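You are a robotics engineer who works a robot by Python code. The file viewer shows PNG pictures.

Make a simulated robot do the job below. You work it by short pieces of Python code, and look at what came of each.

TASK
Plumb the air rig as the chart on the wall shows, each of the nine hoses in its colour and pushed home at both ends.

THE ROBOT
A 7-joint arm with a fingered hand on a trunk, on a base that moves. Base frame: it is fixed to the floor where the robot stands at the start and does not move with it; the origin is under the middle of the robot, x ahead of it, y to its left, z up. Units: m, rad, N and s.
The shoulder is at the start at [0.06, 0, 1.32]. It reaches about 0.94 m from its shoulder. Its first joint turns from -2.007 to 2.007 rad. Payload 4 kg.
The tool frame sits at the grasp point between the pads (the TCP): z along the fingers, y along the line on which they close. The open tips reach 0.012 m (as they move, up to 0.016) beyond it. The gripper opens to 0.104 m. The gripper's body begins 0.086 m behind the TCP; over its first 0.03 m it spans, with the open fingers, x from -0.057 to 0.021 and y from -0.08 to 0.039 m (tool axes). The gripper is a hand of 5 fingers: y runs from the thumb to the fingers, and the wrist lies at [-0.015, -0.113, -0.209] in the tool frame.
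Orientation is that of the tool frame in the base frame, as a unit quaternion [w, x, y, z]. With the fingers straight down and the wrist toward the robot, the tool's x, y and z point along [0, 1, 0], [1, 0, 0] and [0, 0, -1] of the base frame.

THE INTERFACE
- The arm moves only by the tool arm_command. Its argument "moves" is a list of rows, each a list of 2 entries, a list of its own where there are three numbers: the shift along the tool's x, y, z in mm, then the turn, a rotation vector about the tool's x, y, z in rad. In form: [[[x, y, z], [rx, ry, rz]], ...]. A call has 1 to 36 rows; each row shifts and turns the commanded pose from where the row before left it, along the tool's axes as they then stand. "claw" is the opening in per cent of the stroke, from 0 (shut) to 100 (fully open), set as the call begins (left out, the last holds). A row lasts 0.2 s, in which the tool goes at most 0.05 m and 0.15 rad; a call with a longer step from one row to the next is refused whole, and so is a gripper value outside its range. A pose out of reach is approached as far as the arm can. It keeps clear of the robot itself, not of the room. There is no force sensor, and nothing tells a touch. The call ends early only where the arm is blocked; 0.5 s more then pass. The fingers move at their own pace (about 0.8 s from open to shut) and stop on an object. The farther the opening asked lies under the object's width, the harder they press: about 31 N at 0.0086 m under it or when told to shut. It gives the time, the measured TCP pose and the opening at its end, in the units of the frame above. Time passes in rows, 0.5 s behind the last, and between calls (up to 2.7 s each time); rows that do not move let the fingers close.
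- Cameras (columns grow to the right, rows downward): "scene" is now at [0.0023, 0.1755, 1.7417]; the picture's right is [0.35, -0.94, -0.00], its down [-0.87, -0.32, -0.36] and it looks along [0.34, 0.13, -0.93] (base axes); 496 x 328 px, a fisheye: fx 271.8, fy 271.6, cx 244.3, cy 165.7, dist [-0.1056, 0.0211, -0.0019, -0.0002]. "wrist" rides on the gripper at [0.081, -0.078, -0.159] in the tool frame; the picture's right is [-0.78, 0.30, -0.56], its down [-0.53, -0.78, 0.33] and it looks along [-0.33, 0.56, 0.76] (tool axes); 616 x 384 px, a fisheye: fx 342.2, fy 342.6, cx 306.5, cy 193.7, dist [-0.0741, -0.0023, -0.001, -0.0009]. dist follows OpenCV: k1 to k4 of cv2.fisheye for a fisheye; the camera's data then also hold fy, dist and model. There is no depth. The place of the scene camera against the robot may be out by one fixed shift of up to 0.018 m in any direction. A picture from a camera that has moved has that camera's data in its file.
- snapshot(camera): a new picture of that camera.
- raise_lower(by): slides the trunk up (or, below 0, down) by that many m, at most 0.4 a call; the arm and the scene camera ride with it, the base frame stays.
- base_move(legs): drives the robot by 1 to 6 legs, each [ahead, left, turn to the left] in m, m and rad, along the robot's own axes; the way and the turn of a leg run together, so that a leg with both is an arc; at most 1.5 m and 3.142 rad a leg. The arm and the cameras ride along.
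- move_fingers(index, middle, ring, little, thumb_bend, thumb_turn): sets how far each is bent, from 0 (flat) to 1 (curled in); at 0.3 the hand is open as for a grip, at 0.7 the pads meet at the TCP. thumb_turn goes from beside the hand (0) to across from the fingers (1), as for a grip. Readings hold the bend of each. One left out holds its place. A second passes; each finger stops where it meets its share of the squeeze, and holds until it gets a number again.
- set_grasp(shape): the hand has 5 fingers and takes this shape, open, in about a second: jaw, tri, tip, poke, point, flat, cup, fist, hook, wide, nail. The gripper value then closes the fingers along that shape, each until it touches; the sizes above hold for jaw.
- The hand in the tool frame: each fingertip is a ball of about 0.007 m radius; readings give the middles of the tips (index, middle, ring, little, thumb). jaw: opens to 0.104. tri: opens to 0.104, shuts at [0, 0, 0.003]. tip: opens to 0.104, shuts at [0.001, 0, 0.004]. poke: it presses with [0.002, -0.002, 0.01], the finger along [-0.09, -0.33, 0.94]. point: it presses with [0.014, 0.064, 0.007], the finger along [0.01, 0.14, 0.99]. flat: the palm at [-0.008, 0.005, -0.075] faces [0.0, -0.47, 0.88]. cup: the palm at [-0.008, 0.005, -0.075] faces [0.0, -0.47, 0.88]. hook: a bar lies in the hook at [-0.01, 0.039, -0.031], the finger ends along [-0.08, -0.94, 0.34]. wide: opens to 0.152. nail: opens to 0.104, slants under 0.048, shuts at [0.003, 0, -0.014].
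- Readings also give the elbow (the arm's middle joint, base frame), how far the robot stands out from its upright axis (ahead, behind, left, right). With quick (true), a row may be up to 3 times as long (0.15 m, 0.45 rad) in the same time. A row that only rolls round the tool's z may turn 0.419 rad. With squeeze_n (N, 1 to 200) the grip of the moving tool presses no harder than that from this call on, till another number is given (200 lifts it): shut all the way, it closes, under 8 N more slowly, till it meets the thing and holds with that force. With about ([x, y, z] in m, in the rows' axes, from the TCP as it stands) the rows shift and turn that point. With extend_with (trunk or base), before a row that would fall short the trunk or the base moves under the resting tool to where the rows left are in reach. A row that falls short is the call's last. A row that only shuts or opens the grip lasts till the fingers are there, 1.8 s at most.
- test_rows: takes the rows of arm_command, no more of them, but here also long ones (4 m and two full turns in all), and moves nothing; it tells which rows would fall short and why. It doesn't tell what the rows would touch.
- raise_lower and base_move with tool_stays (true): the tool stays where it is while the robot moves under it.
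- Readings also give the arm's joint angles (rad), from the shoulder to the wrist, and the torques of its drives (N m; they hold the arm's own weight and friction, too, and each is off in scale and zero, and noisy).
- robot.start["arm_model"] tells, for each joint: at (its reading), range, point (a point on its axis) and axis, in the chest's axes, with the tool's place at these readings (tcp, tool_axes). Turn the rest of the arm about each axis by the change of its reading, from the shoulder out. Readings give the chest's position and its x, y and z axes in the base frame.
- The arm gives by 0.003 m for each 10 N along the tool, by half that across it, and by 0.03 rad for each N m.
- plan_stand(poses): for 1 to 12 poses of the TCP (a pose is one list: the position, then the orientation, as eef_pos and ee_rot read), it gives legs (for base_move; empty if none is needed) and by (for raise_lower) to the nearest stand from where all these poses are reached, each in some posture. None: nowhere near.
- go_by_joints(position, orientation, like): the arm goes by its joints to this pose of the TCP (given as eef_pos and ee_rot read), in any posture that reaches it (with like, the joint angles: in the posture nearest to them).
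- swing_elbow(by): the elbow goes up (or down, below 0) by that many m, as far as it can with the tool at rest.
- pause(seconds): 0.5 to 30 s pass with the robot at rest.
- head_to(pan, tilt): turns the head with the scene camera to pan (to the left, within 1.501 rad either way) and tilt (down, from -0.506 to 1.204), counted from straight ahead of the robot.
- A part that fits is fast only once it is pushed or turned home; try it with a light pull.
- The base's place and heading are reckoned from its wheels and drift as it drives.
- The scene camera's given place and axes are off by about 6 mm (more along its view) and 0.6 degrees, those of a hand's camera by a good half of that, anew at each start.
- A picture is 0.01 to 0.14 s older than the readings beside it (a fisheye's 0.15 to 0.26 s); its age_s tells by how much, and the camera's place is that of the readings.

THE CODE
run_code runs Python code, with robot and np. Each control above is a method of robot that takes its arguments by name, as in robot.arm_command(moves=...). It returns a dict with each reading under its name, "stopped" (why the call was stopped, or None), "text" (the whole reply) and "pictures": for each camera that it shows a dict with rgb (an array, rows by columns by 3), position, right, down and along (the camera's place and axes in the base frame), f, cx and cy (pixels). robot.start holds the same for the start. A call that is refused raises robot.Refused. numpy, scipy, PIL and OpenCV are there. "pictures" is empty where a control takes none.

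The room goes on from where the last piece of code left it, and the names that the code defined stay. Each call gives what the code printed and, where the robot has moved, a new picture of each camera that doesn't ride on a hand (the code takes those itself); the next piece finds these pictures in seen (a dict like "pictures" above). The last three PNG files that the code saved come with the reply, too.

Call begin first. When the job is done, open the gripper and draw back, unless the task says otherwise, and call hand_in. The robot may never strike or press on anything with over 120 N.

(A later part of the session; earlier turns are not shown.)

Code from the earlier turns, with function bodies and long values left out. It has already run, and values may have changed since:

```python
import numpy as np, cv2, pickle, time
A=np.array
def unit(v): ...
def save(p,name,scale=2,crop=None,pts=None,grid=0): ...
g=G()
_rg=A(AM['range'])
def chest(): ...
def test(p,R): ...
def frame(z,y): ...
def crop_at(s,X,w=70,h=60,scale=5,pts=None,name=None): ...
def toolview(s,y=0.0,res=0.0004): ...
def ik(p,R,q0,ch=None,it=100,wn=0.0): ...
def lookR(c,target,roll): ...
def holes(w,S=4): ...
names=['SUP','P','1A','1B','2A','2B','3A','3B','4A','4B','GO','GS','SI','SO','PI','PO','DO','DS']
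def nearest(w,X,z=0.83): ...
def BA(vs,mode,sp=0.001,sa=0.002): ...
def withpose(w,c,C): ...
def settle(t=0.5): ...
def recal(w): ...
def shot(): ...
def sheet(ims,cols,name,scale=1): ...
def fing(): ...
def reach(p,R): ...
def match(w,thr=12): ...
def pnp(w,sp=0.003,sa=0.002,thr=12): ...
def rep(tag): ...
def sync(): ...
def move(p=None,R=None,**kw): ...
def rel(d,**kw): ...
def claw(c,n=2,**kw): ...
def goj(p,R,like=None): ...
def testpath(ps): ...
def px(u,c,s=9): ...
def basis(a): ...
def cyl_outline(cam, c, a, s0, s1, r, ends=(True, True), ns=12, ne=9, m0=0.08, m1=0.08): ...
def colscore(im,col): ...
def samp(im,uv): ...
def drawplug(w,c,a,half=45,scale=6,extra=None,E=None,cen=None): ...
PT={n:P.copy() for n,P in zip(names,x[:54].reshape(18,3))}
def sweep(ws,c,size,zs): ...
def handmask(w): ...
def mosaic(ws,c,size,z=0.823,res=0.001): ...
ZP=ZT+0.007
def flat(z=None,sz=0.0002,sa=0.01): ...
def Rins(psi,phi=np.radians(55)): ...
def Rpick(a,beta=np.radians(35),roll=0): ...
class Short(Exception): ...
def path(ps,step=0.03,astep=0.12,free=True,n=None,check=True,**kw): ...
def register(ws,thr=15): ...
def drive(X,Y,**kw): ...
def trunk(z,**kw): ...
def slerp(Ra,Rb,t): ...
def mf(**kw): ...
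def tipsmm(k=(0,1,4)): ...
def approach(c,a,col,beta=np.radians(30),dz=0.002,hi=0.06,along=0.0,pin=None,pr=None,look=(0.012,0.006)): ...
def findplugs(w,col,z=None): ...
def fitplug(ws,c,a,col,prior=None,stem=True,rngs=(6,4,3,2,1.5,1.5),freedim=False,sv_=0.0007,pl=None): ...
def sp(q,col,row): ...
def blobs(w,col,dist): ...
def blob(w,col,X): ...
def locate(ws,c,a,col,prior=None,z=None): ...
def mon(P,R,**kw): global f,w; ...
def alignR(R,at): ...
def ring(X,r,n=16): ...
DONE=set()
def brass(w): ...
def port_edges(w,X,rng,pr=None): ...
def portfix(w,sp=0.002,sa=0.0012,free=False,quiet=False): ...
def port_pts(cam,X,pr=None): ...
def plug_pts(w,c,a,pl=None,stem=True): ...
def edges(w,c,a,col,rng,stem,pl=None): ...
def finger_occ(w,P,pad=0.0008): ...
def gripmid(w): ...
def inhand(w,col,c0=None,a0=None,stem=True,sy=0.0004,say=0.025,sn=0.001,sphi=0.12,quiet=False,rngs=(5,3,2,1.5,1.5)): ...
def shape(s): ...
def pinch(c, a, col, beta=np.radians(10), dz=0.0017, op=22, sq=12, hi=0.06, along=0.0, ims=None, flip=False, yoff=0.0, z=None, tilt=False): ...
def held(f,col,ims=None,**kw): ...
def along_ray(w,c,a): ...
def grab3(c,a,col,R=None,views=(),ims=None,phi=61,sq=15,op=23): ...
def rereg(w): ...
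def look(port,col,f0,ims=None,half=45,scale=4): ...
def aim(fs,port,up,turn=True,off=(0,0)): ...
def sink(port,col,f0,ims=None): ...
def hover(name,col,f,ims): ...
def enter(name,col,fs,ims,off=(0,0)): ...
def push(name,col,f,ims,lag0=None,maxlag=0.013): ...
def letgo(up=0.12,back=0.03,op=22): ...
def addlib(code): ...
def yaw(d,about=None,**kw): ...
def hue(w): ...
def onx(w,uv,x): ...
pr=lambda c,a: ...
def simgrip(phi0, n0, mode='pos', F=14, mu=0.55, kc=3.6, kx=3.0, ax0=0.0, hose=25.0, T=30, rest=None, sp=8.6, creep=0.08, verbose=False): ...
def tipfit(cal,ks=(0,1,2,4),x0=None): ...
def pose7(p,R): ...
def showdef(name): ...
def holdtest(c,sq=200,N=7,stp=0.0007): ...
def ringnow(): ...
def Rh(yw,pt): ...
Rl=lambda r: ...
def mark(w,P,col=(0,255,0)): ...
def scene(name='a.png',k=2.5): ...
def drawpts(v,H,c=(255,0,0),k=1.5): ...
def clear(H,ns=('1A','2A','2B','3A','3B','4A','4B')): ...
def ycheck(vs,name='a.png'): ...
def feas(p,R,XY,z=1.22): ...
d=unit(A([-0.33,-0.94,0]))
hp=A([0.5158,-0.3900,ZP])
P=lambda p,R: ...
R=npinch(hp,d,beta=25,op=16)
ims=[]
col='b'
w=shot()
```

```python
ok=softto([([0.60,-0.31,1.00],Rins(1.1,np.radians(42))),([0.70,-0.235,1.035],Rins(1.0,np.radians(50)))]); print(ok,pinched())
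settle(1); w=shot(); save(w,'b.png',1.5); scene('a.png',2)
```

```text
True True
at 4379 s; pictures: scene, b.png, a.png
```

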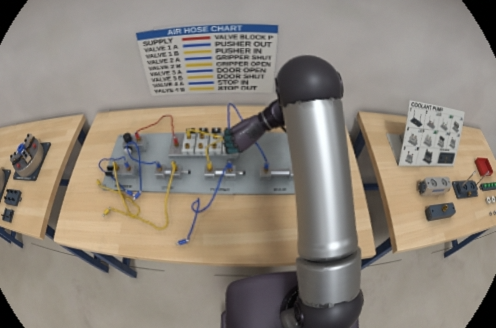

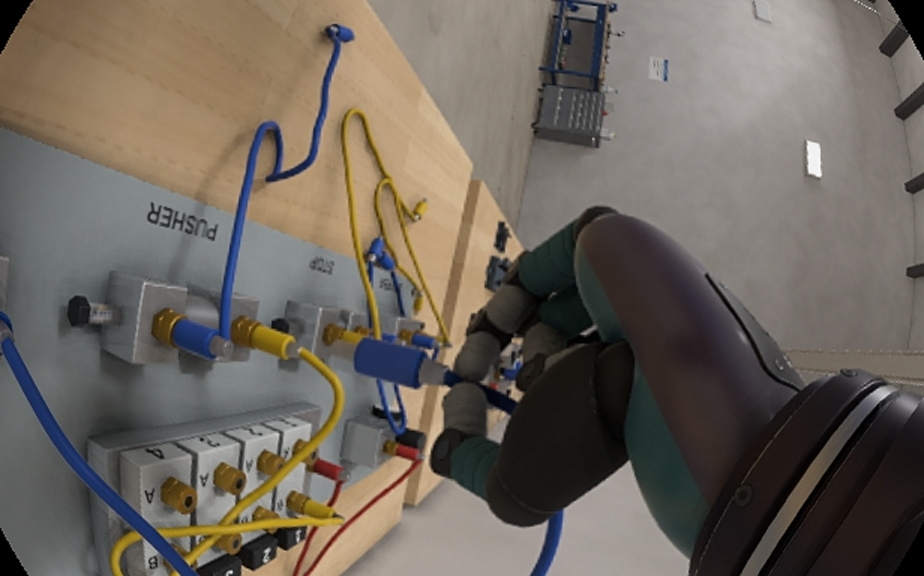

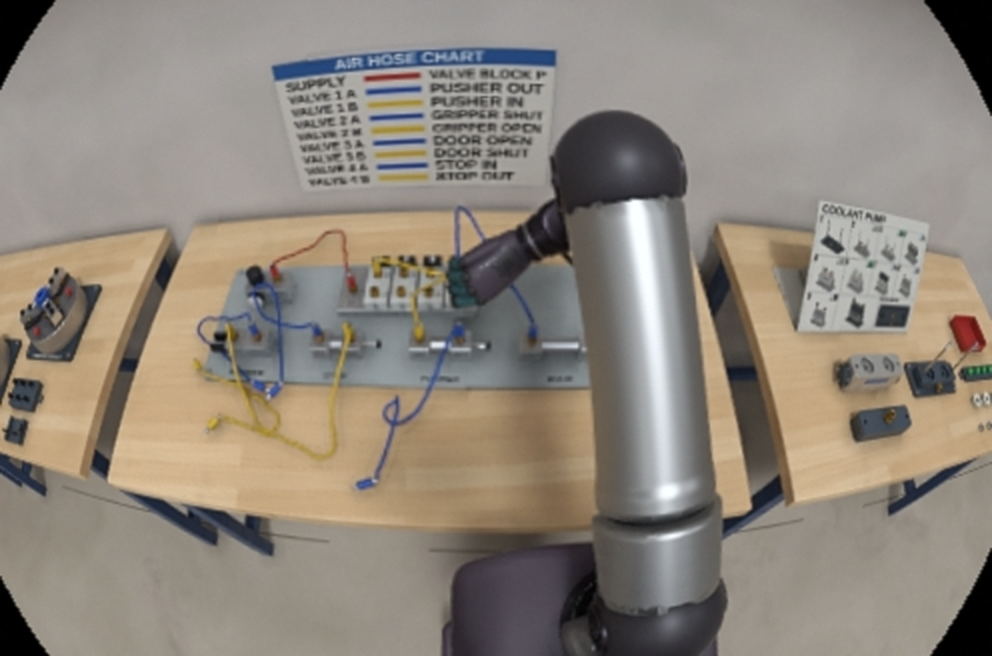

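```python
name='3A'; port=PT[name]
ok=softto([(port+[-0.004,-0.004,0.125],Rins(0.9,np.radians(54)))]); print(ok,pinched()); settle(1)
ims=[]; f=findhang(col,ims); linkinfo(f,0.002)
at=f['w']['tR'].T@f['a']; ct=f['w']['tR'].T@(f['c']-f['w']['tp'])
f2=stiffit(col,ct,at,ims,port=port,sa=0.3); linkinfo(f2,0.002)
sheet(ims,3,'a.png'); save(f2['w'],'b.png',1.5)
```

```text
True True
4389 top [ 12.6  -6.3 -13.5] dep 182.6 a [-0.03 -0.01] fit 55 0.18 tip [ 0.8102 -0.1773  0.9609]
link [ 8.7 -1.1  2.2] len 9.0 angle 14
4389 ct [29.9 -5.9 -1.6] at [0.82 0.02 0.57] a [-0.03 -0.01] fit 55 0.22 tip [ -5.9 -11.2  70.9]
link [ 8.7 -1.1  2.2] len 9.0 angle 14
at 4389 s; pictures: scene, a.png, b.png
```

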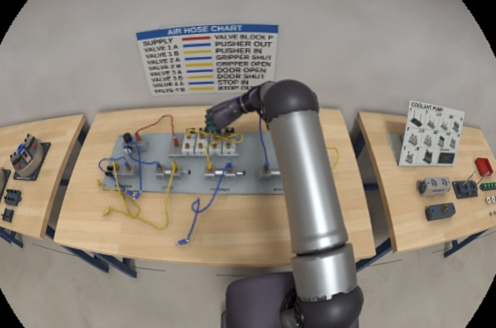

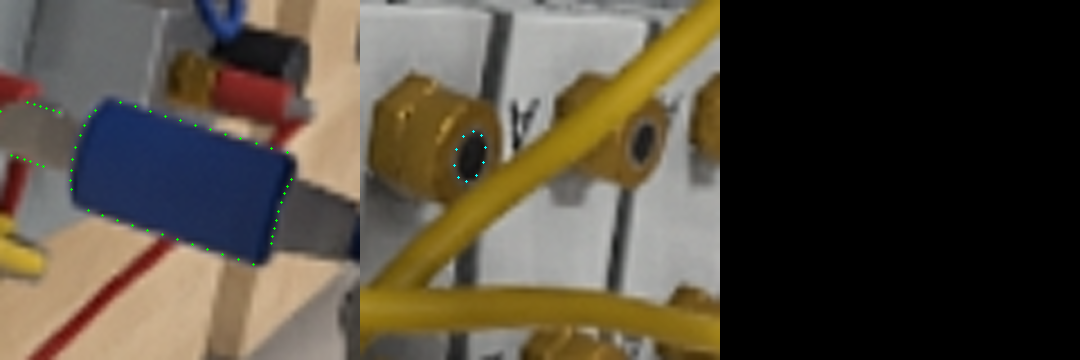

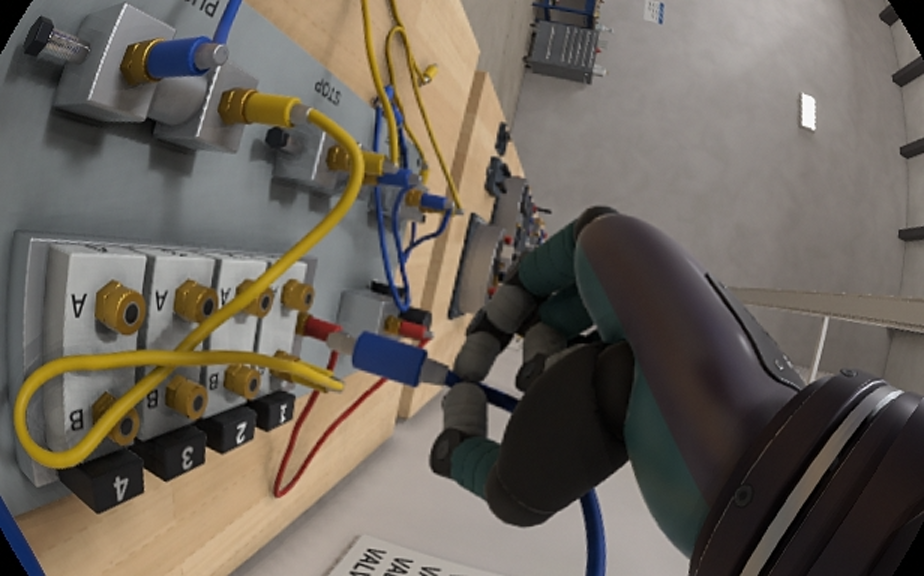

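```python
f=f2; p,R=hangpose(name,f,Rins(0.9,np.radians(55)),0.035); move(p,R,step=0.01); settle(1)
ims=[]; f=stiffit(col,f['ct'],f['at'],ims,port=port,sa=0.2); linkinfo(f,0.002)
p=g.cp+(port+[0,0,0.012]-f['tip']); move(p,None,step=0.006); settle(1); f=stiffit(col,f['ct'],f['at'],ims,port=port,sa=0.2); linkinfo(f,0.002); print(f['dep'])
sheet(ims,3,'a.png'); save(f['w'],'b.png',1.5)
```

```text
4392 ct [29.8 -5.7 -1.2] at [0.83 0.01 0.56] a [-0.03 -0.01] fit 57 0.12 tip [-2.7  0.2 34.3]
link [ 8.5 -0.8  2.8] len 9.0 angle 18
4395 ct [29.7 -5.7 -0.9] at [0.83 0.   0.55] a [-0.02 -0.01] fit 47 0.22 tip [ 0.3  0.9 11.8]
link [ 8.3 -0.6  3.2] len 8.9 angle 21
0.18383839474715782
at 4395 s; pictures: scene, a.png, b.png
```

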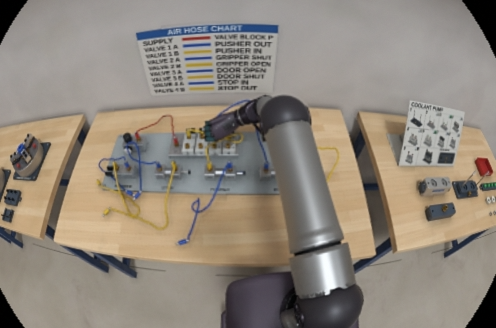

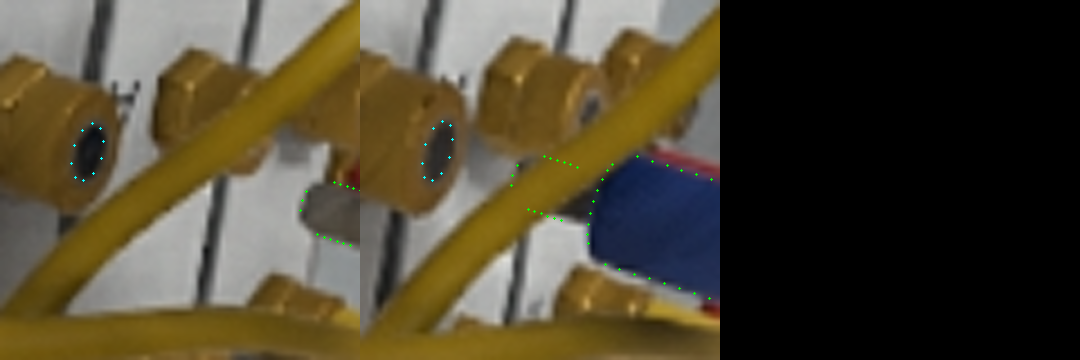

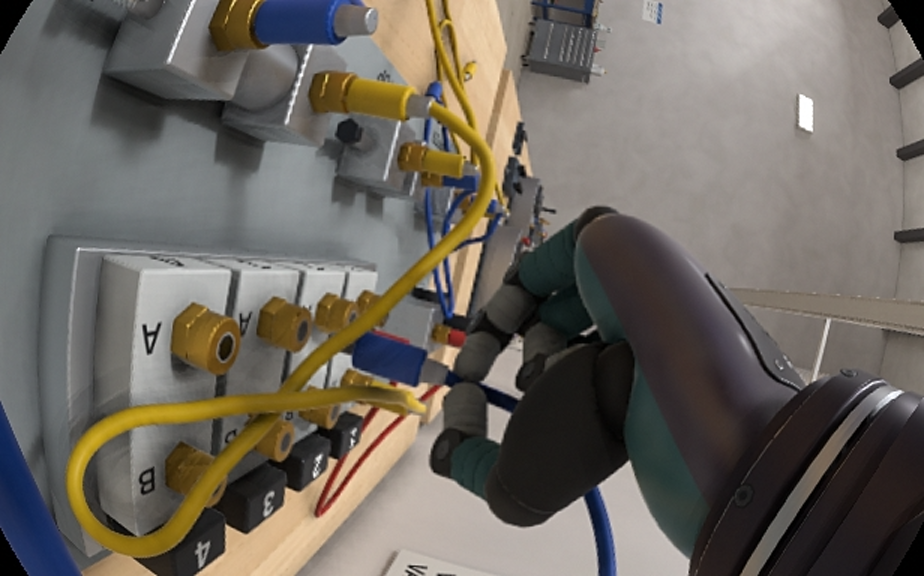

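```python
ims=[]
try:
    f=enter5(name,col,f,ims,b=0.002,rot=False,tries=4)
except Short as e: print(e)
sheet(ims[-10:],5,'a.png'); print(tipsmm())
```

```text
4397 ct [27.4 -5.2 -0.8] at [0.68 0.09 0.72] a [0.05 0.22] fit 36 0.31 tip [2.7 5.9 6.8]
4399 ct [28.6 -5.9  1.6] at [ 0.81 -0.05  0.58] a [ 0.04 -0.01] fit 45 0.14 tip [-0.  -7.   1.6]
4402 ct [29.5 -5.8 -0.2] at [ 0.83 -0.01  0.56] a [-0.   -0.02] fit 45 0.13 tip [-2.2 -2.5  2.9]
4404 ct [29.7 -5.7 -0.6] at [0.84 0.   0.55] a [-0.03 -0.02] fit 44 0.16 tip [-1.1 -1.8  3.7]
  try 0 b 2.0 [-0.7 -0.4  3.1]
   ex 2.0 up -0.5 side 0.2 dep 1.2 da [-0.01  0.01] F [-0.1 -0.1 -0.5]
   ex 4.5 up -2.3 side 0.4 dep 0.7 da [ 0.01 -0.  ] F [-0.4 -0.3 -3.1]
   ex 7.0 up -4.1 side 0.3 dep 0.9 da [-0.02 -0.  ] F [-0.1 -0.  -4.5]
   ex 9.5 up -4.5 side 0.3 dep 0.9 da [-0.01 -0.01] F [-0.1 -0.1 -8.7]
IN 3A
[[4.0, 2.9, -12.8], [-8.9, -1.9, -58.9], [2.5, -12.2, -14.3]]
at 4410 s; pictures: scene, a.png
```

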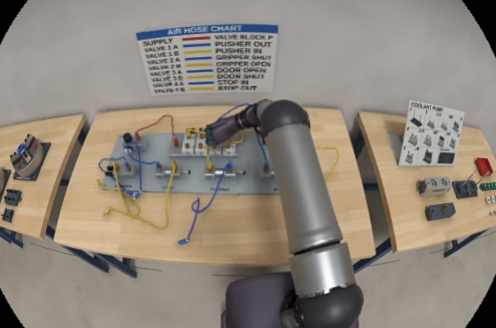

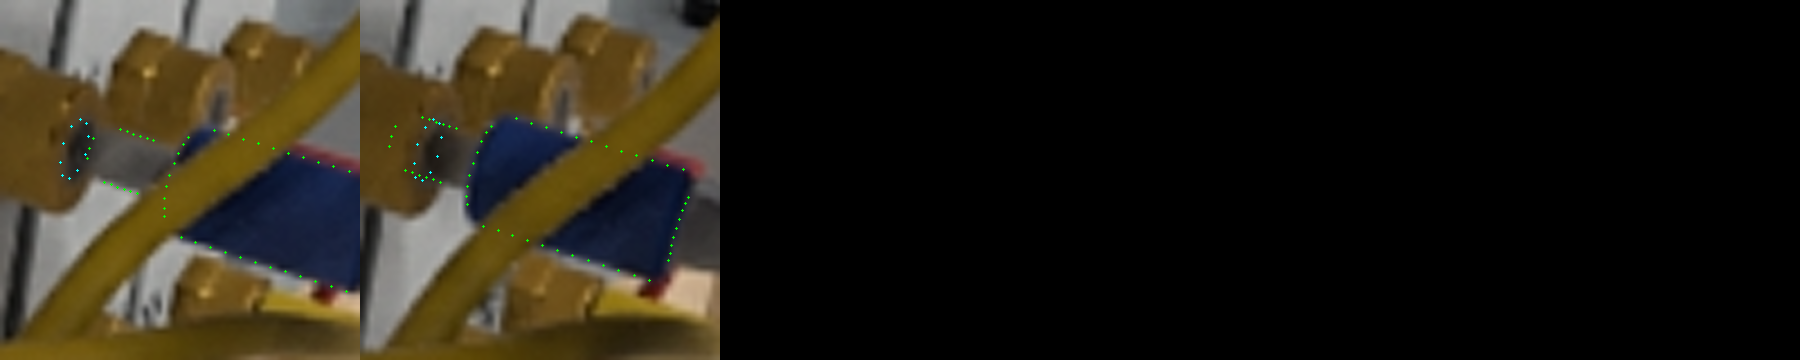

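```python
ims=[]
try: f=pushhose(name,col,f,ims,Fok=12,release=False)
except Short as e: print(e)
sheet(ims[-5:],5,'a.png'); print(tipsmm()); save(shot(),'b.png',1.5)
```

```text
4410 gap 6.9 scan 7.4 dz 1.4 a [-0.03 -0.02] fit 32 78 grip-c [ 2.6  3.4 28. ] tq -18.41
4412 gap 6.0 scan 6.6 dz 1.2 a [-0.02 -0.02] fit 32 78 grip-c [ 2.2  2.6 28.4] tq -19.88
   F [-0.3  0.5 -6.5]
4414 gap 5.7 scan 6.2 dz 1.4 a [-0.02 -0.02] fit 32 77 grip-c [ 2.4  2.8 28.2] tq -17.2
   F [ -0.2   0.1 -10.5]
4416 gap 4.6 scan 5.0 dz 1.4 a [ 0.   -0.01] fit 30 72 grip-c [ 1.9  2.5 28.2] tq -15.1
   F [ -0.5   0.1 -13.7]
4418 gap 0.9 scan 1.4 dz 0.4 a [-0.   -0.02] fit 31 75 grip-c [ 1.   0.5 29.2] tq -18.31
   F [-0.5 -0.1 -8.7]
4420 gap 1.2 scan 1.6 dz -0.6 a [-0.  0.] fit 31 70 grip-c [ 1.2  0.8 28.9] tq -14.82
   F [ -0.3   1.3 -14.4]
3A NOT home
[[3.0, 3.0, -12.6], [-8.9, -1.9, -58.9], [2.5, -12.2, -14.3]]
at 4422 s; pictures: scene, a.png, b.png
```

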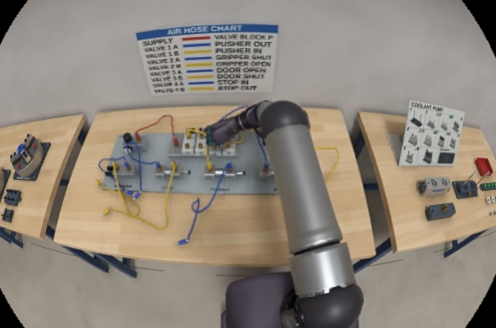

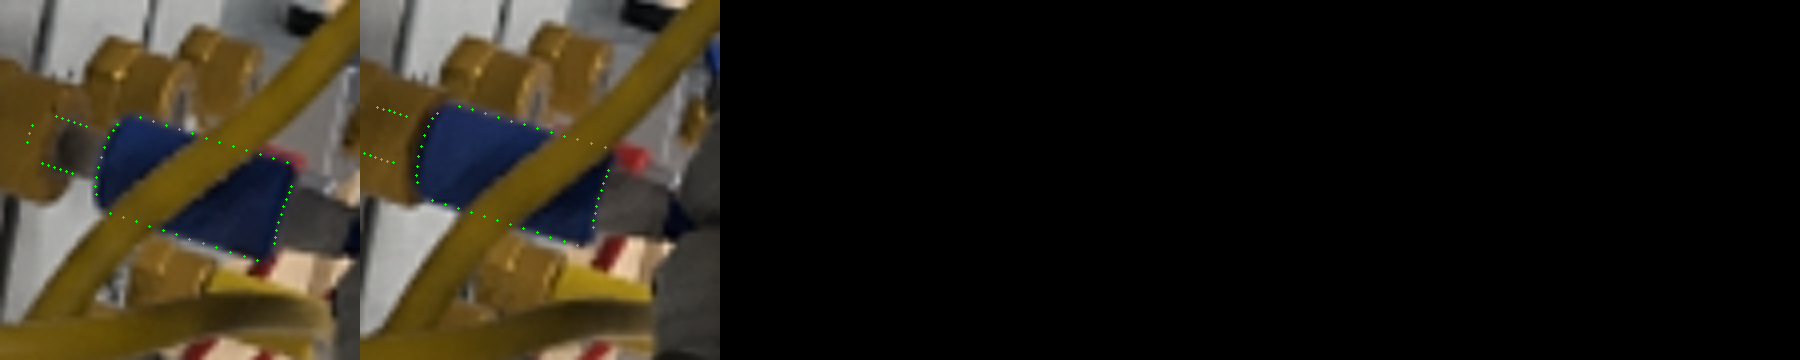

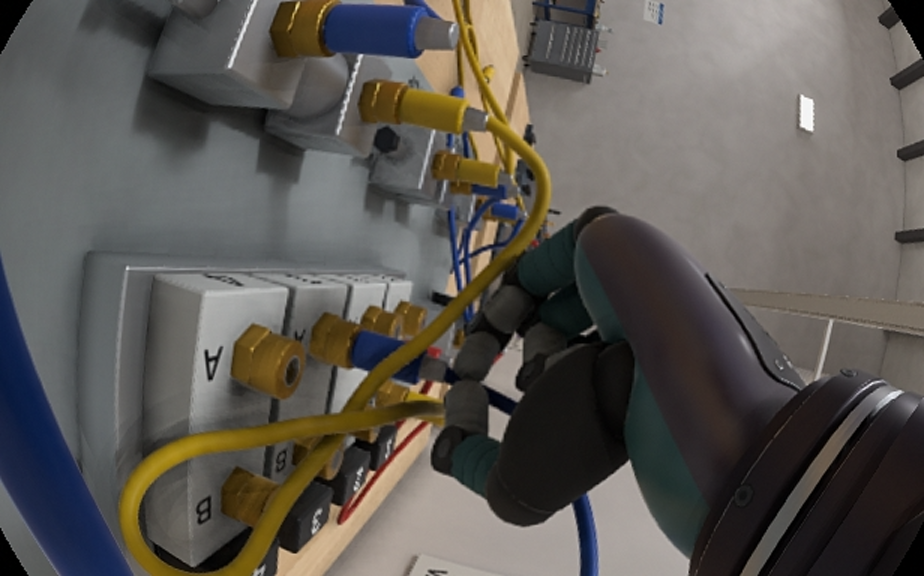

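```python
claw(30,3); move(g.cp-g.cR[:,2]*0.04+[0,0,0.015],None,step=0.012,check=False); ims=[]; DONE.add('3A'); f=seat(port,col,f,ims)
w=shot(); rel([-0.02,0,0.08],check=False); w2=shot(); sheet([w['rgb'],w2['rgb']],2,'b.png'); scene('a.png',2)
```

```text
4427 gap 0.1 scan 1.0 dz 0.4 a [ 0.02 -0.05] fit 26 79 grip-c [-21.6 -20.5  71.2] tq -23.14
at 4429 s; pictures: scene, b.png, a.png
```

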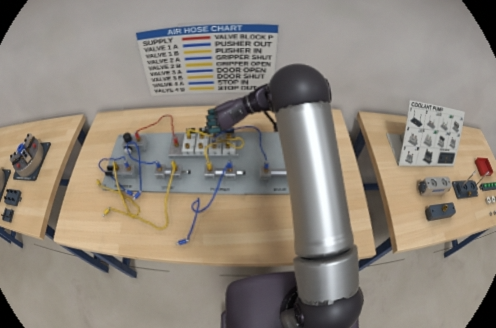

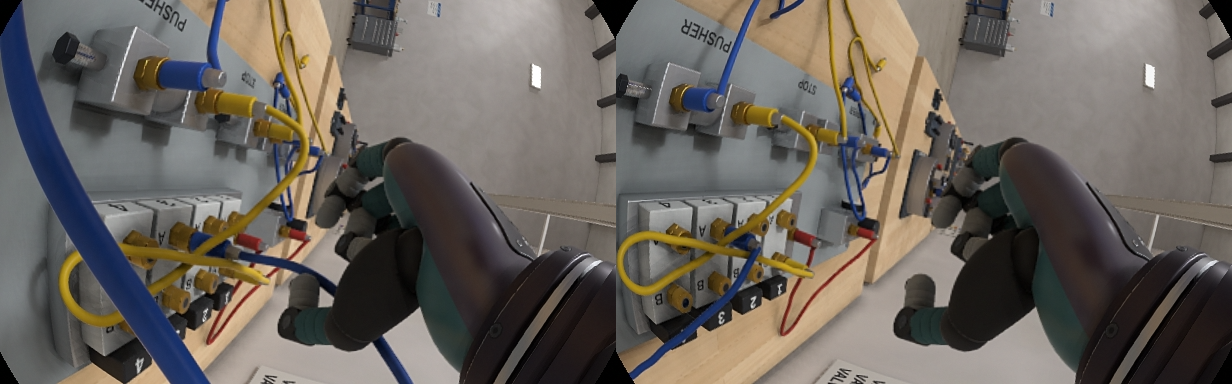

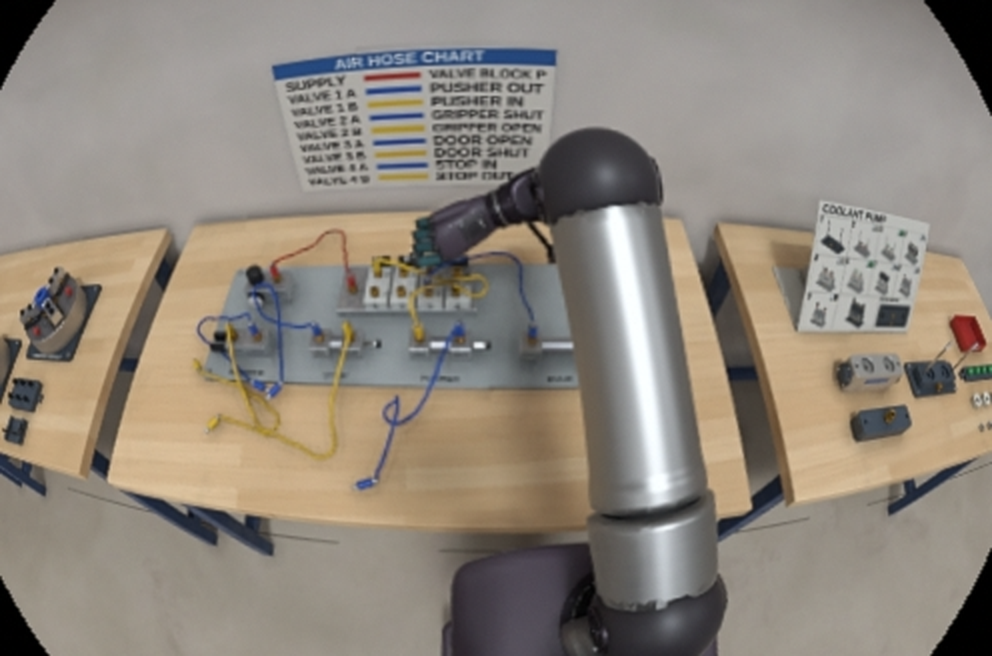

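```python
def portclear(V,ns=None):
    for n in (ns or [n for n in names if n not in DONE]):
        o=[]
        for c,P in V.items():
            if len(P)==0: continue
            P=P[P[:,2]>PT[n][2]+0.001]; dd=np.linalg.norm((P-PT[n])[:,:2],axis=1); i=dd.argmin(); o.append('%s %.0f mm %s'%(c,dd[i]*1000,((P[i]-PT[n])*1000).round()))
        print(n,o)
V=vblock(box=((0.68,1.02),(-0.42,0.0),(0.84,1.04))); portclear(V); sheet([v['rgb'] for v in g.vb],2,'b.png')
```

```text
1A ['y 34 mm [33. -8. 40.]', 'b 96 mm [  1. -96.  14.]']
2A ['y 21 mm [21. -4. 44.]', 'b 44 mm [  1. -44.  14.]']
2B ['y 9 mm [-7.  6. 18.]', 'b 63 mm [-37. -50.   6.]']
3B ['y 29 mm [-23.  18.  12.]', 'b 28 mm [-19. -20.  16.]']
4A ['y 1 mm [ 1. -0.  2.]', 'b 31 mm [25. 18. 46.]']
4B ['y 28 mm [-27.  -6.   2.]', 'b 1 mm [ 1. -0. 12.]']
at 4440 s; pictures: scene, a.png, b.png
```

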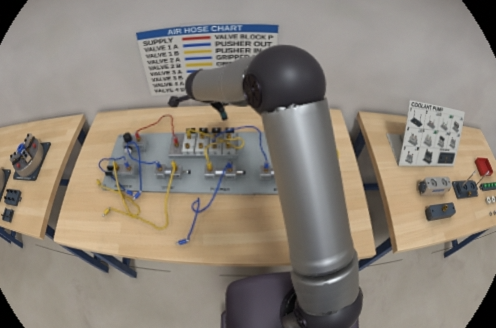

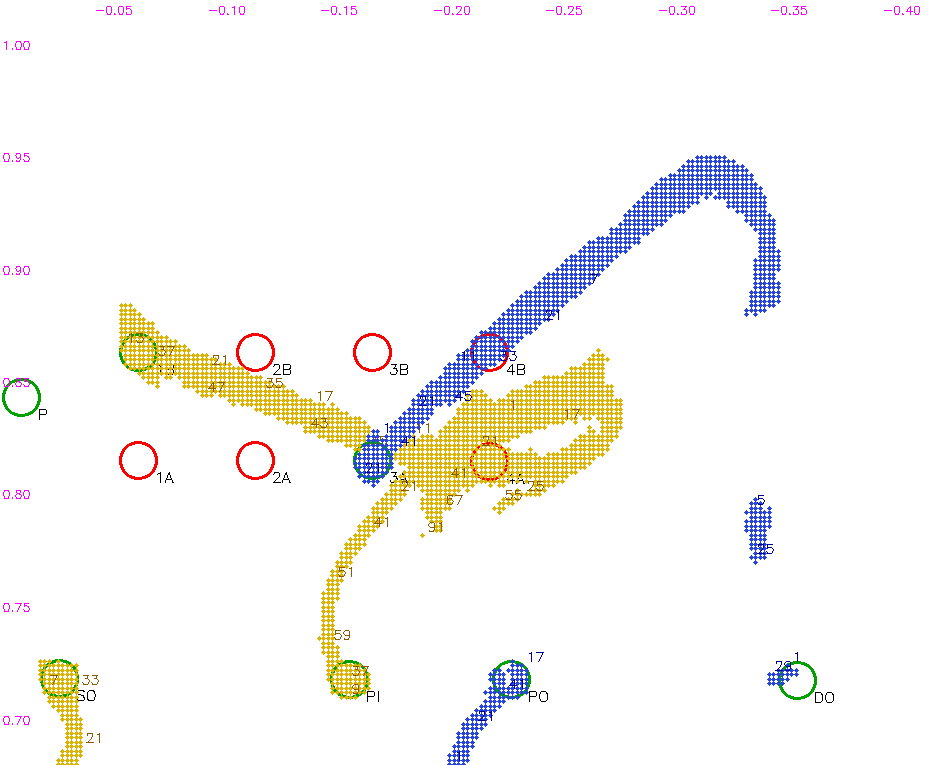

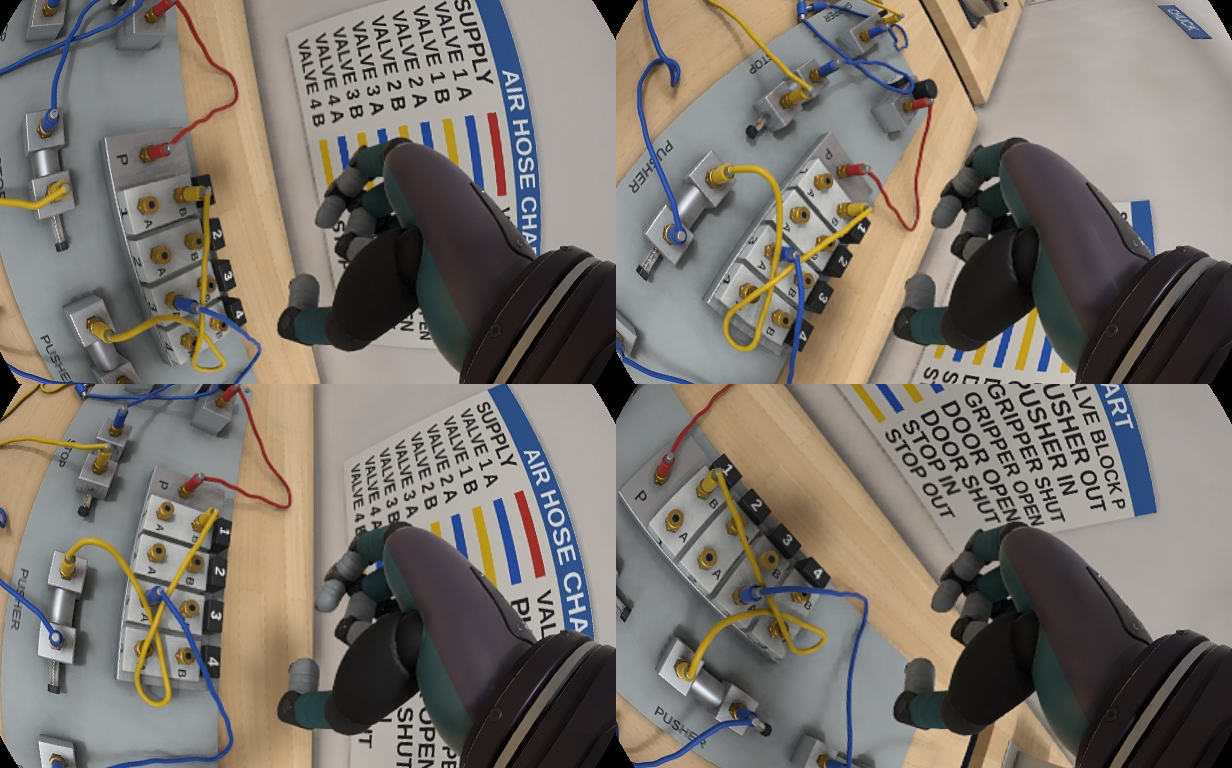

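```python
addlib('''
def portclear(V,ns=None):
    for n in (ns or [n for n in names if n not in DONE]):
        o=[]
        for c,P in V.items():
            if len(P)==0: continue
            P=P[P[:,2]>PT[n][2]+0.001]
            if len(P)==0: continue
            dd=np.linalg.norm((P-PT[n])[:,:2],axis=1); i=dd.argmin(); o.append('%s %.0f mm %s'%(c,dd[i]*1000,((P[i]-PT[n])*1000).round()))
        print(n,o)
''')
fly(A([0.70,-0.42,1.10]),Rins(-0.3,0.0)); goodpose(A([0.70,-0.50,1.10]),Rins(-0.3,0.0))
wa=look_top([0.68,-0.56],size=(0.36,0.36),psi=-0.3,h=0.33,res=0.0005); save(wa,'a.png',1.5)
```

```text
posture [ 0.61  0.71  0.34  1.44  0.48  1.11 -1.86]
at 4448 s; pictures: scene, b.png, a.png
```

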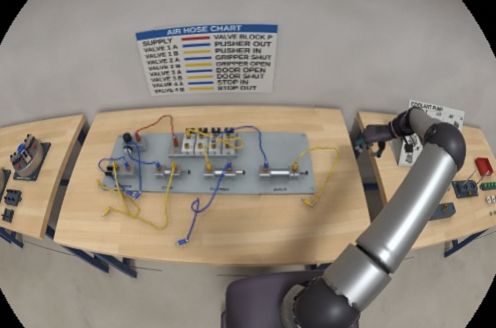

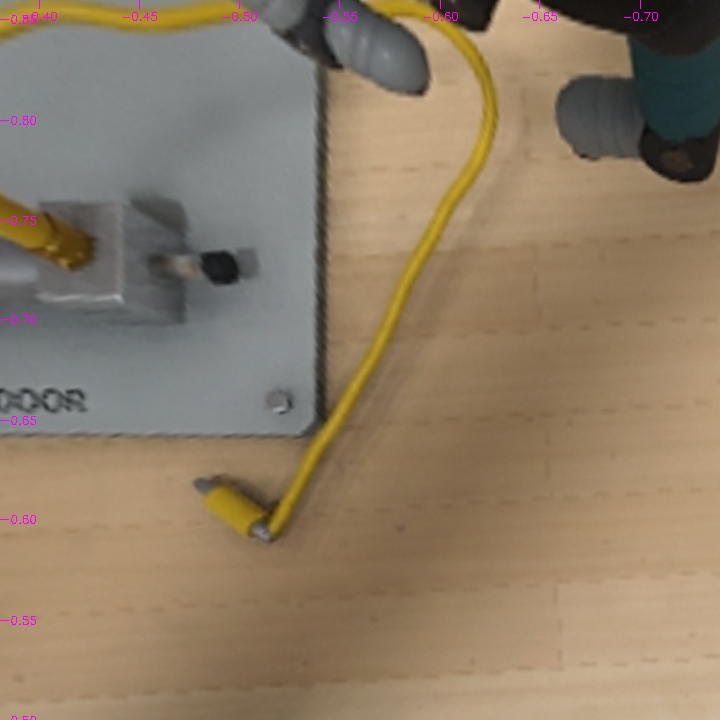

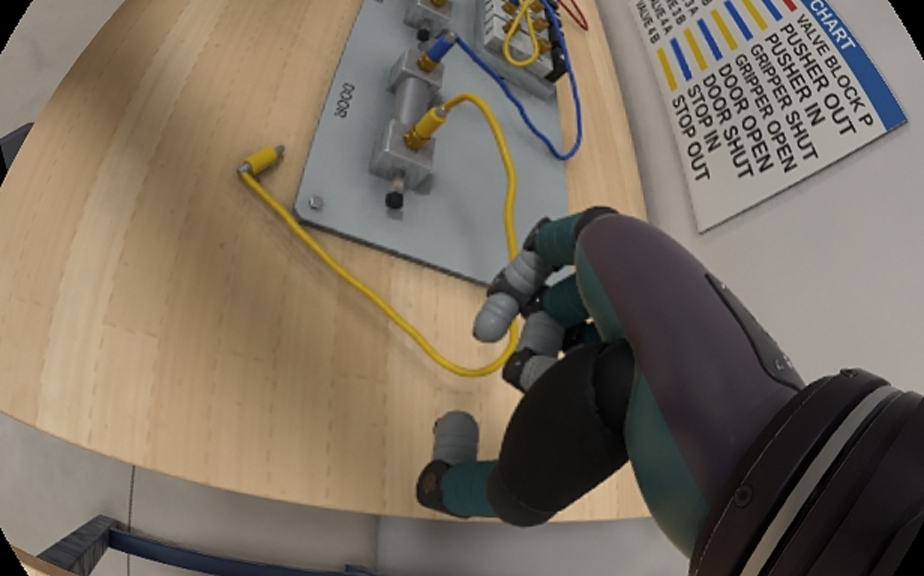

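```python
showdef('sweepplug')
wa=look_top([0.60,-0.51],size=(0.16,0.16),psi=-0.5,h=0.23,res=0.0003,name='a.png')
hp,d=flatgrab(wa,[0.604,-0.498],[0.6,0.8],'y',L=0.0115)
```

```text
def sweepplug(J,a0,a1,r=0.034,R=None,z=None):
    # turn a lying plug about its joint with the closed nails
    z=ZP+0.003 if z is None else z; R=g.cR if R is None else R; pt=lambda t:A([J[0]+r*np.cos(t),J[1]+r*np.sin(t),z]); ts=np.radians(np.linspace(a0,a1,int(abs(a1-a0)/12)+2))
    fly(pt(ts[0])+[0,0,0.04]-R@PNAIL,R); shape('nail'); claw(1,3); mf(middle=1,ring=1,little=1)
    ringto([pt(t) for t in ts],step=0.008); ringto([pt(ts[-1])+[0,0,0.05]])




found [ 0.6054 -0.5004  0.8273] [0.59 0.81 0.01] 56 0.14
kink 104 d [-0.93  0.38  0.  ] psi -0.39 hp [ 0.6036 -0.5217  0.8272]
at 4451 s; pictures: scene, a.png, b.png
```

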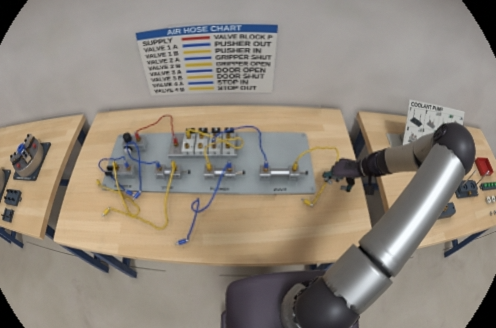

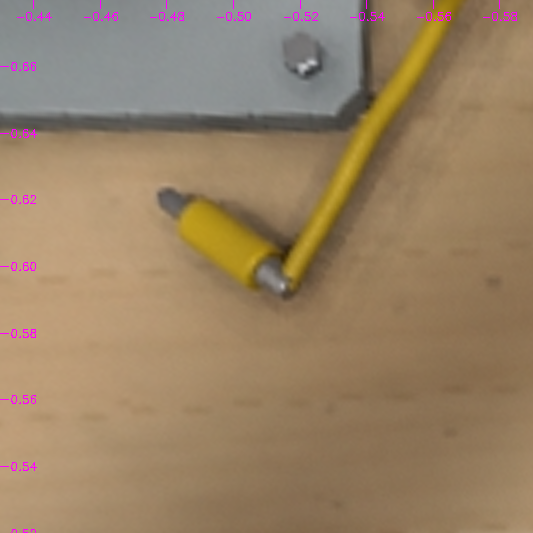

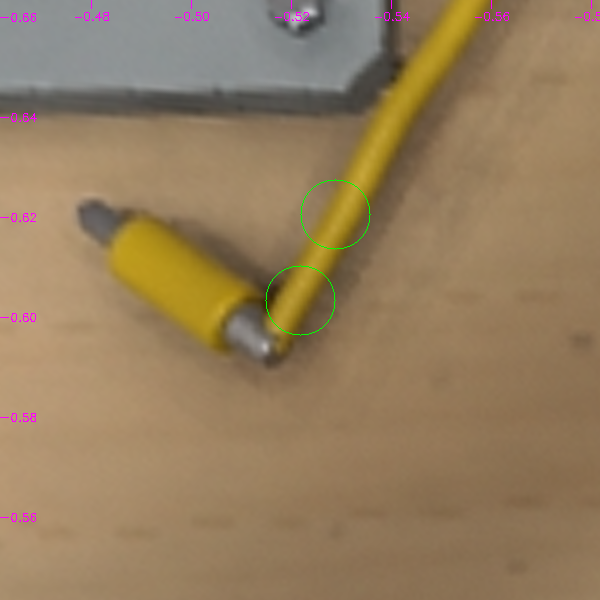

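```python
J=A([0.593,-0.5174]); R=Rins(-0.63,0.0)
sweepplug(J,24,112,r=0.0345,R=R)
wa=look_top([0.59,-0.51],size=(0.16,0.16),psi=-0.5,h=0.23,res=0.0003,name='a.png')
```

```text
at 4463 s; pictures: scene, a.png
```

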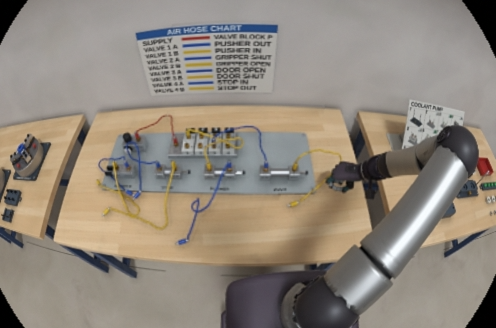

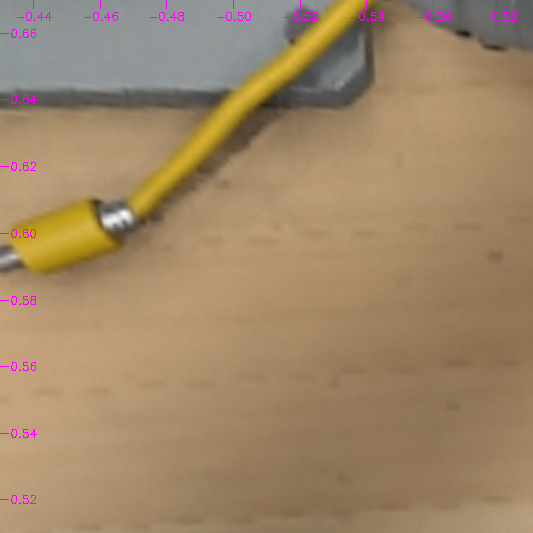

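```python
col='y'; c0=A([0.599,-0.449,ZP]); 
va=spy([0.605,-0.465,0.83],psi=-0.75,h=0.21,px=(220,170)); vb=spy([0.605,-0.465,0.83],psi=0.2,h=0.21,px=(220,170))
hp,d=flatgrab(va,c0,[-0.27,0.96],'y',L=0.0115,name='a.png')
hp2,d2,R2,touch=grab3([va,vb],c0,[-0.27,0.96,0],'y',L=0.0115,dry=True,name='b.png')
```

```text
found [ 0.6003 -0.452   0.8273] [-0.33  0.94 -0.  ] 57 0.09
kink 26 d [-0.71  0.7   0.  ] psi -0.78 hp [ 0.6155 -0.4799  0.8273]
[12.3, 12.1] plug [ 0.6403 -0.4052  0.7392] [-0.463  0.873  0.155] droop -9 heading 118 48 50 0.27
[[0.65, -0.423, 0.736], [0.657, -0.417, 0.728], [0.66, -0.412, 0.718], [0.664, -0.407, 0.708]]
pinch at [ 0.6551 -0.4171  0.8373] dir [-0.38 -0.47  0.8 ] touch True
at 4467 s; pictures: scene, a.png, b.png
```

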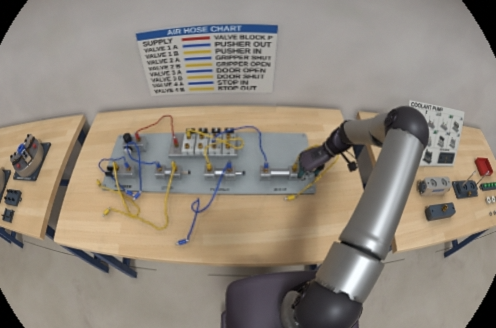

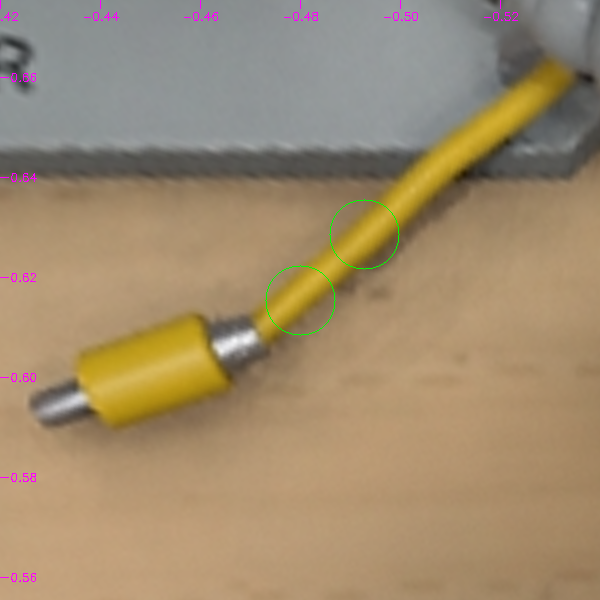

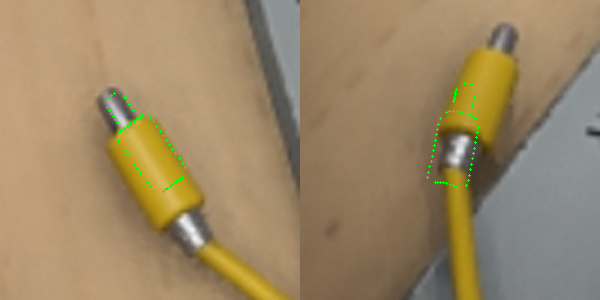

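```python
hpb,db=flatgrab(vb,[0.6003,-0.452],[-0.33,0.94],'y',L=0.0115,name='b.png')
R=Rpick(d,np.radians(20)); P=lambda p,R:(A(p,float)-R@PNAIL,R)
for m,q in postures(hp-R@PNAIL,R): print(round(m,2),q.round(2))
print(g.q.round(2))
for psi in (0.9,0.0,-0.8):
    print(psi,testpath([P(hp+[0,0,0.16],R),P(hp,R),P(hp+[0,0,0.05],R),P(hp+[0.02,0.0,0.12],Rins(-0.7,0.5)),P([0.74,-0.36,1.05],Rins(psi,0.7)),P(PT['3B']+[0,0,0.1],Rins(psi,1.0)),P(PT['3B']+[0,0,0.04],Rins(psi,1.0))]))
```

```text
found [ 0.6003 -0.452   0.8273] [-0.33  0.94  0.  ] 0 9
kink 86 d [-0.96 -0.26  0.  ] psi 0.27 hp [ 0.6183 -0.4688  0.8273]
1.14 [ 0.81  1.32  0.44  1.57  0.49  0.57 -1.77]
1.04 [ 0.3   1.26 -0.21  1.57 -1.82 -0.97  0.93]
0.94 [ 1.02  1.45  0.72  1.57 -0.13  0.53 -1.33]
0.8 [ 0.07  1.34 -0.52  1.57 -1.56 -1.21  0.9 ]
0.62 [ 1.26  1.76  1.12  1.57  2.14 -0.75  2.38]
[ 0.55  1.2   0.32  1.29  0.27  1.06 -2.33]
0.9 (True, 'every row is in reach')
0.0 (True, 'every row is in reach')
-0.8 (True, 'every row is in reach')
at 4467 s; pictures: scene, b.png
```

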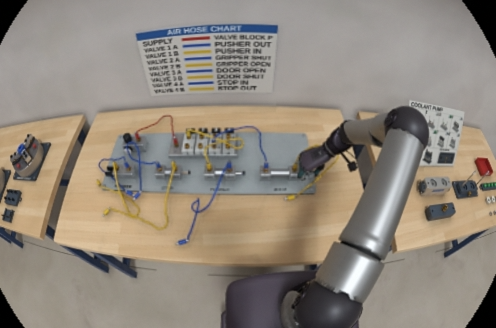

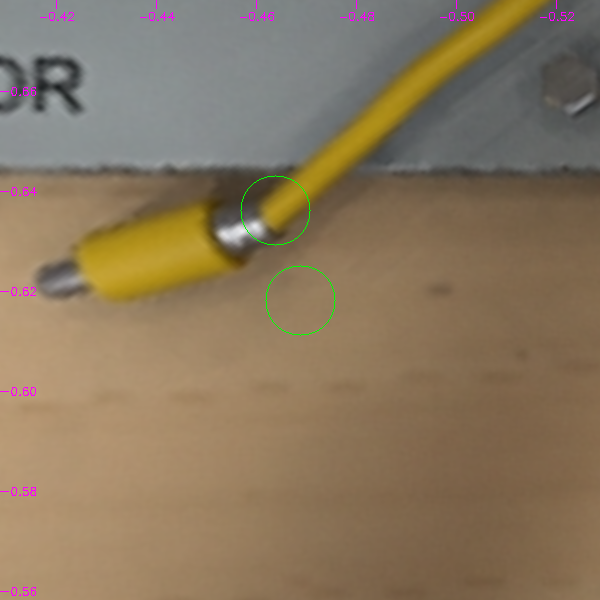

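```python
print(g.cp); rel([0,0,0.09],check=False)
wa=look_top([0.62,-0.46],size=(0.24,0.2),psi=-0.75,h=0.29,res=0.0003,name='a.png'); save(wa,'b.png',1.5); print(g.cp)
```

```text
[ 0.6749 -0.4982  0.8783]
[ 0.5943 -0.5667  0.9563]
at 4471 s; pictures: scene, a.png, b.png
```

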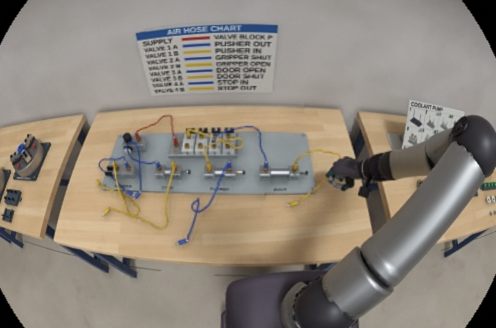

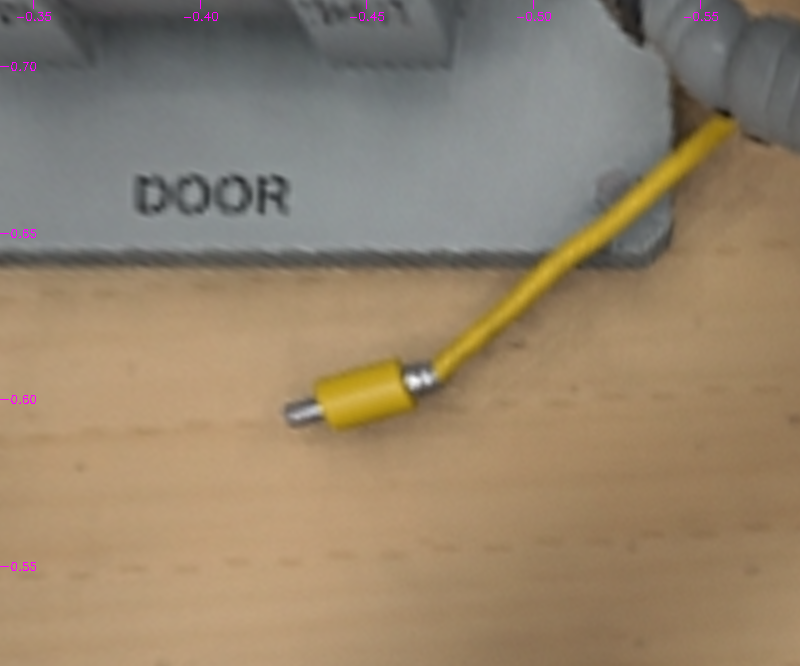

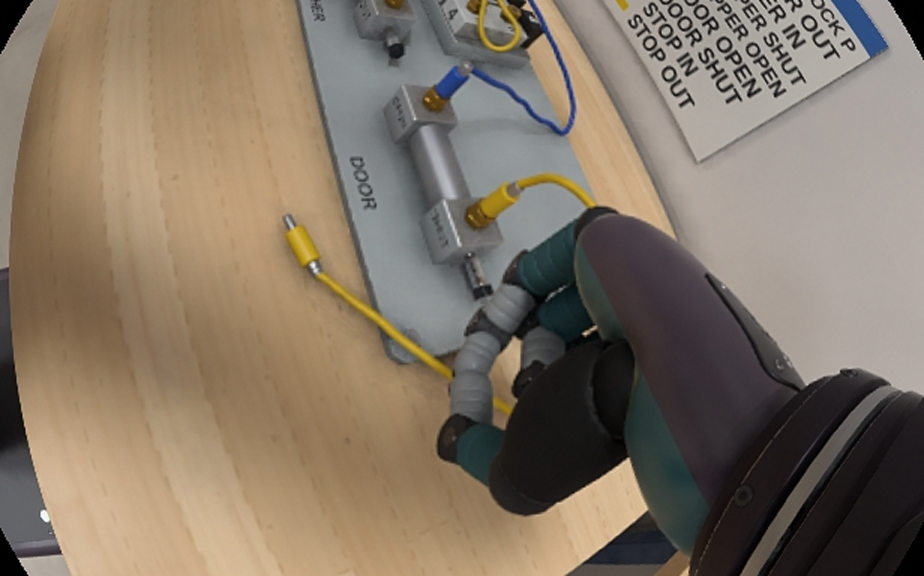

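```python
hp,d=flatgrab(wa,[0.601,-0.450],[-0.33,0.94],'y',L=0.0115,name=None)
R=npinch(hp,d,beta=18,op=16); print(pinched())
rel([0,0,0.02],step=0.01,check=False); w=shot(); sheet([g.wpre['rgb'],w['rgb']],2,'a.png'); print(tipsmm(),pinched())
```

```text
found [ 0.6007 -0.4511  0.8273] [-0.27  0.96 -0.  ] 57 0.09
kink 30 d [-0.72  0.7   0.  ] psi -0.77 hp [ 0.6147 -0.4794  0.8273]
touch after 6 mm, F -3.0, z 0.8155
npinch gap 15.8 [[4.6, 3.9, -13.6], [-9.9, -4.4, -50.5], [2.6, -11.9, -14.6]]
True
[[3.9, 3.8, -13.1], [-8.6, -2.8, -58.6], [2.6, -11.9, -14.6]] True
at 4485 s; pictures: scene, a.png
```

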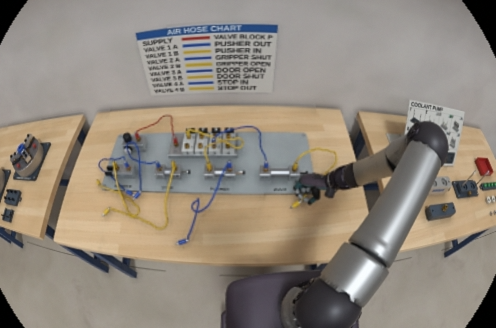

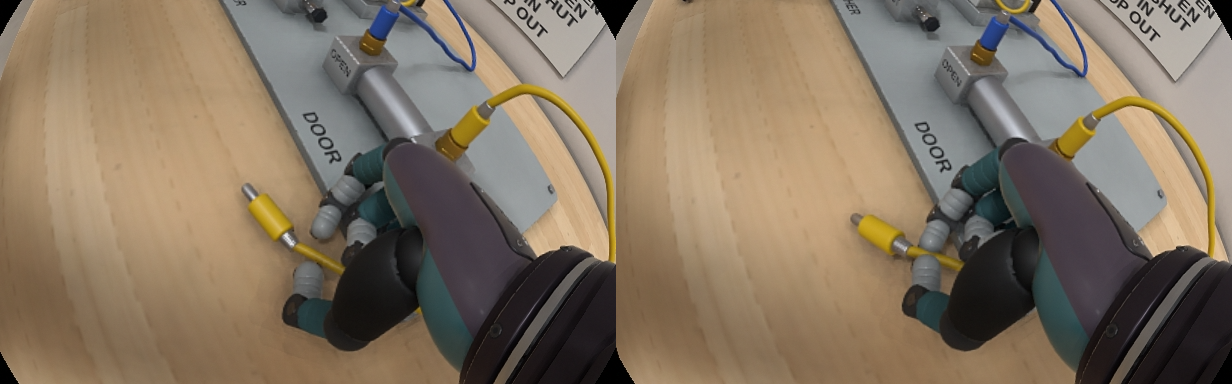

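```python
ims=[]; col='y'
ok=softto([([0.61,-0.48,0.90],Rins(-0.77,0.0)),([0.62,-0.46,0.99],Rins(-0.77,np.radians(35))),([0.68,-0.40,1.05],Rins(-0.77,np.radians(50)))]); print(ok,pinched()); settle(1)
try: f=findhang(col,ims); linkinfo(f,0.002)
except Short as e: print(e)
w=shot(); save(w,'b.png',1.5); scene('a.png',2)
```

```text
True True
4504 top [ 15.   -6.2 -12.9] dep 182.3 a [ 0.02 -0.02] fit 57 0.12 tip [ 0.6736 -0.401   0.9935]
link [10.8 -2.1  2.8] len 11.4 angle 14
at 4505 s; pictures: scene, b.png, a.png
```

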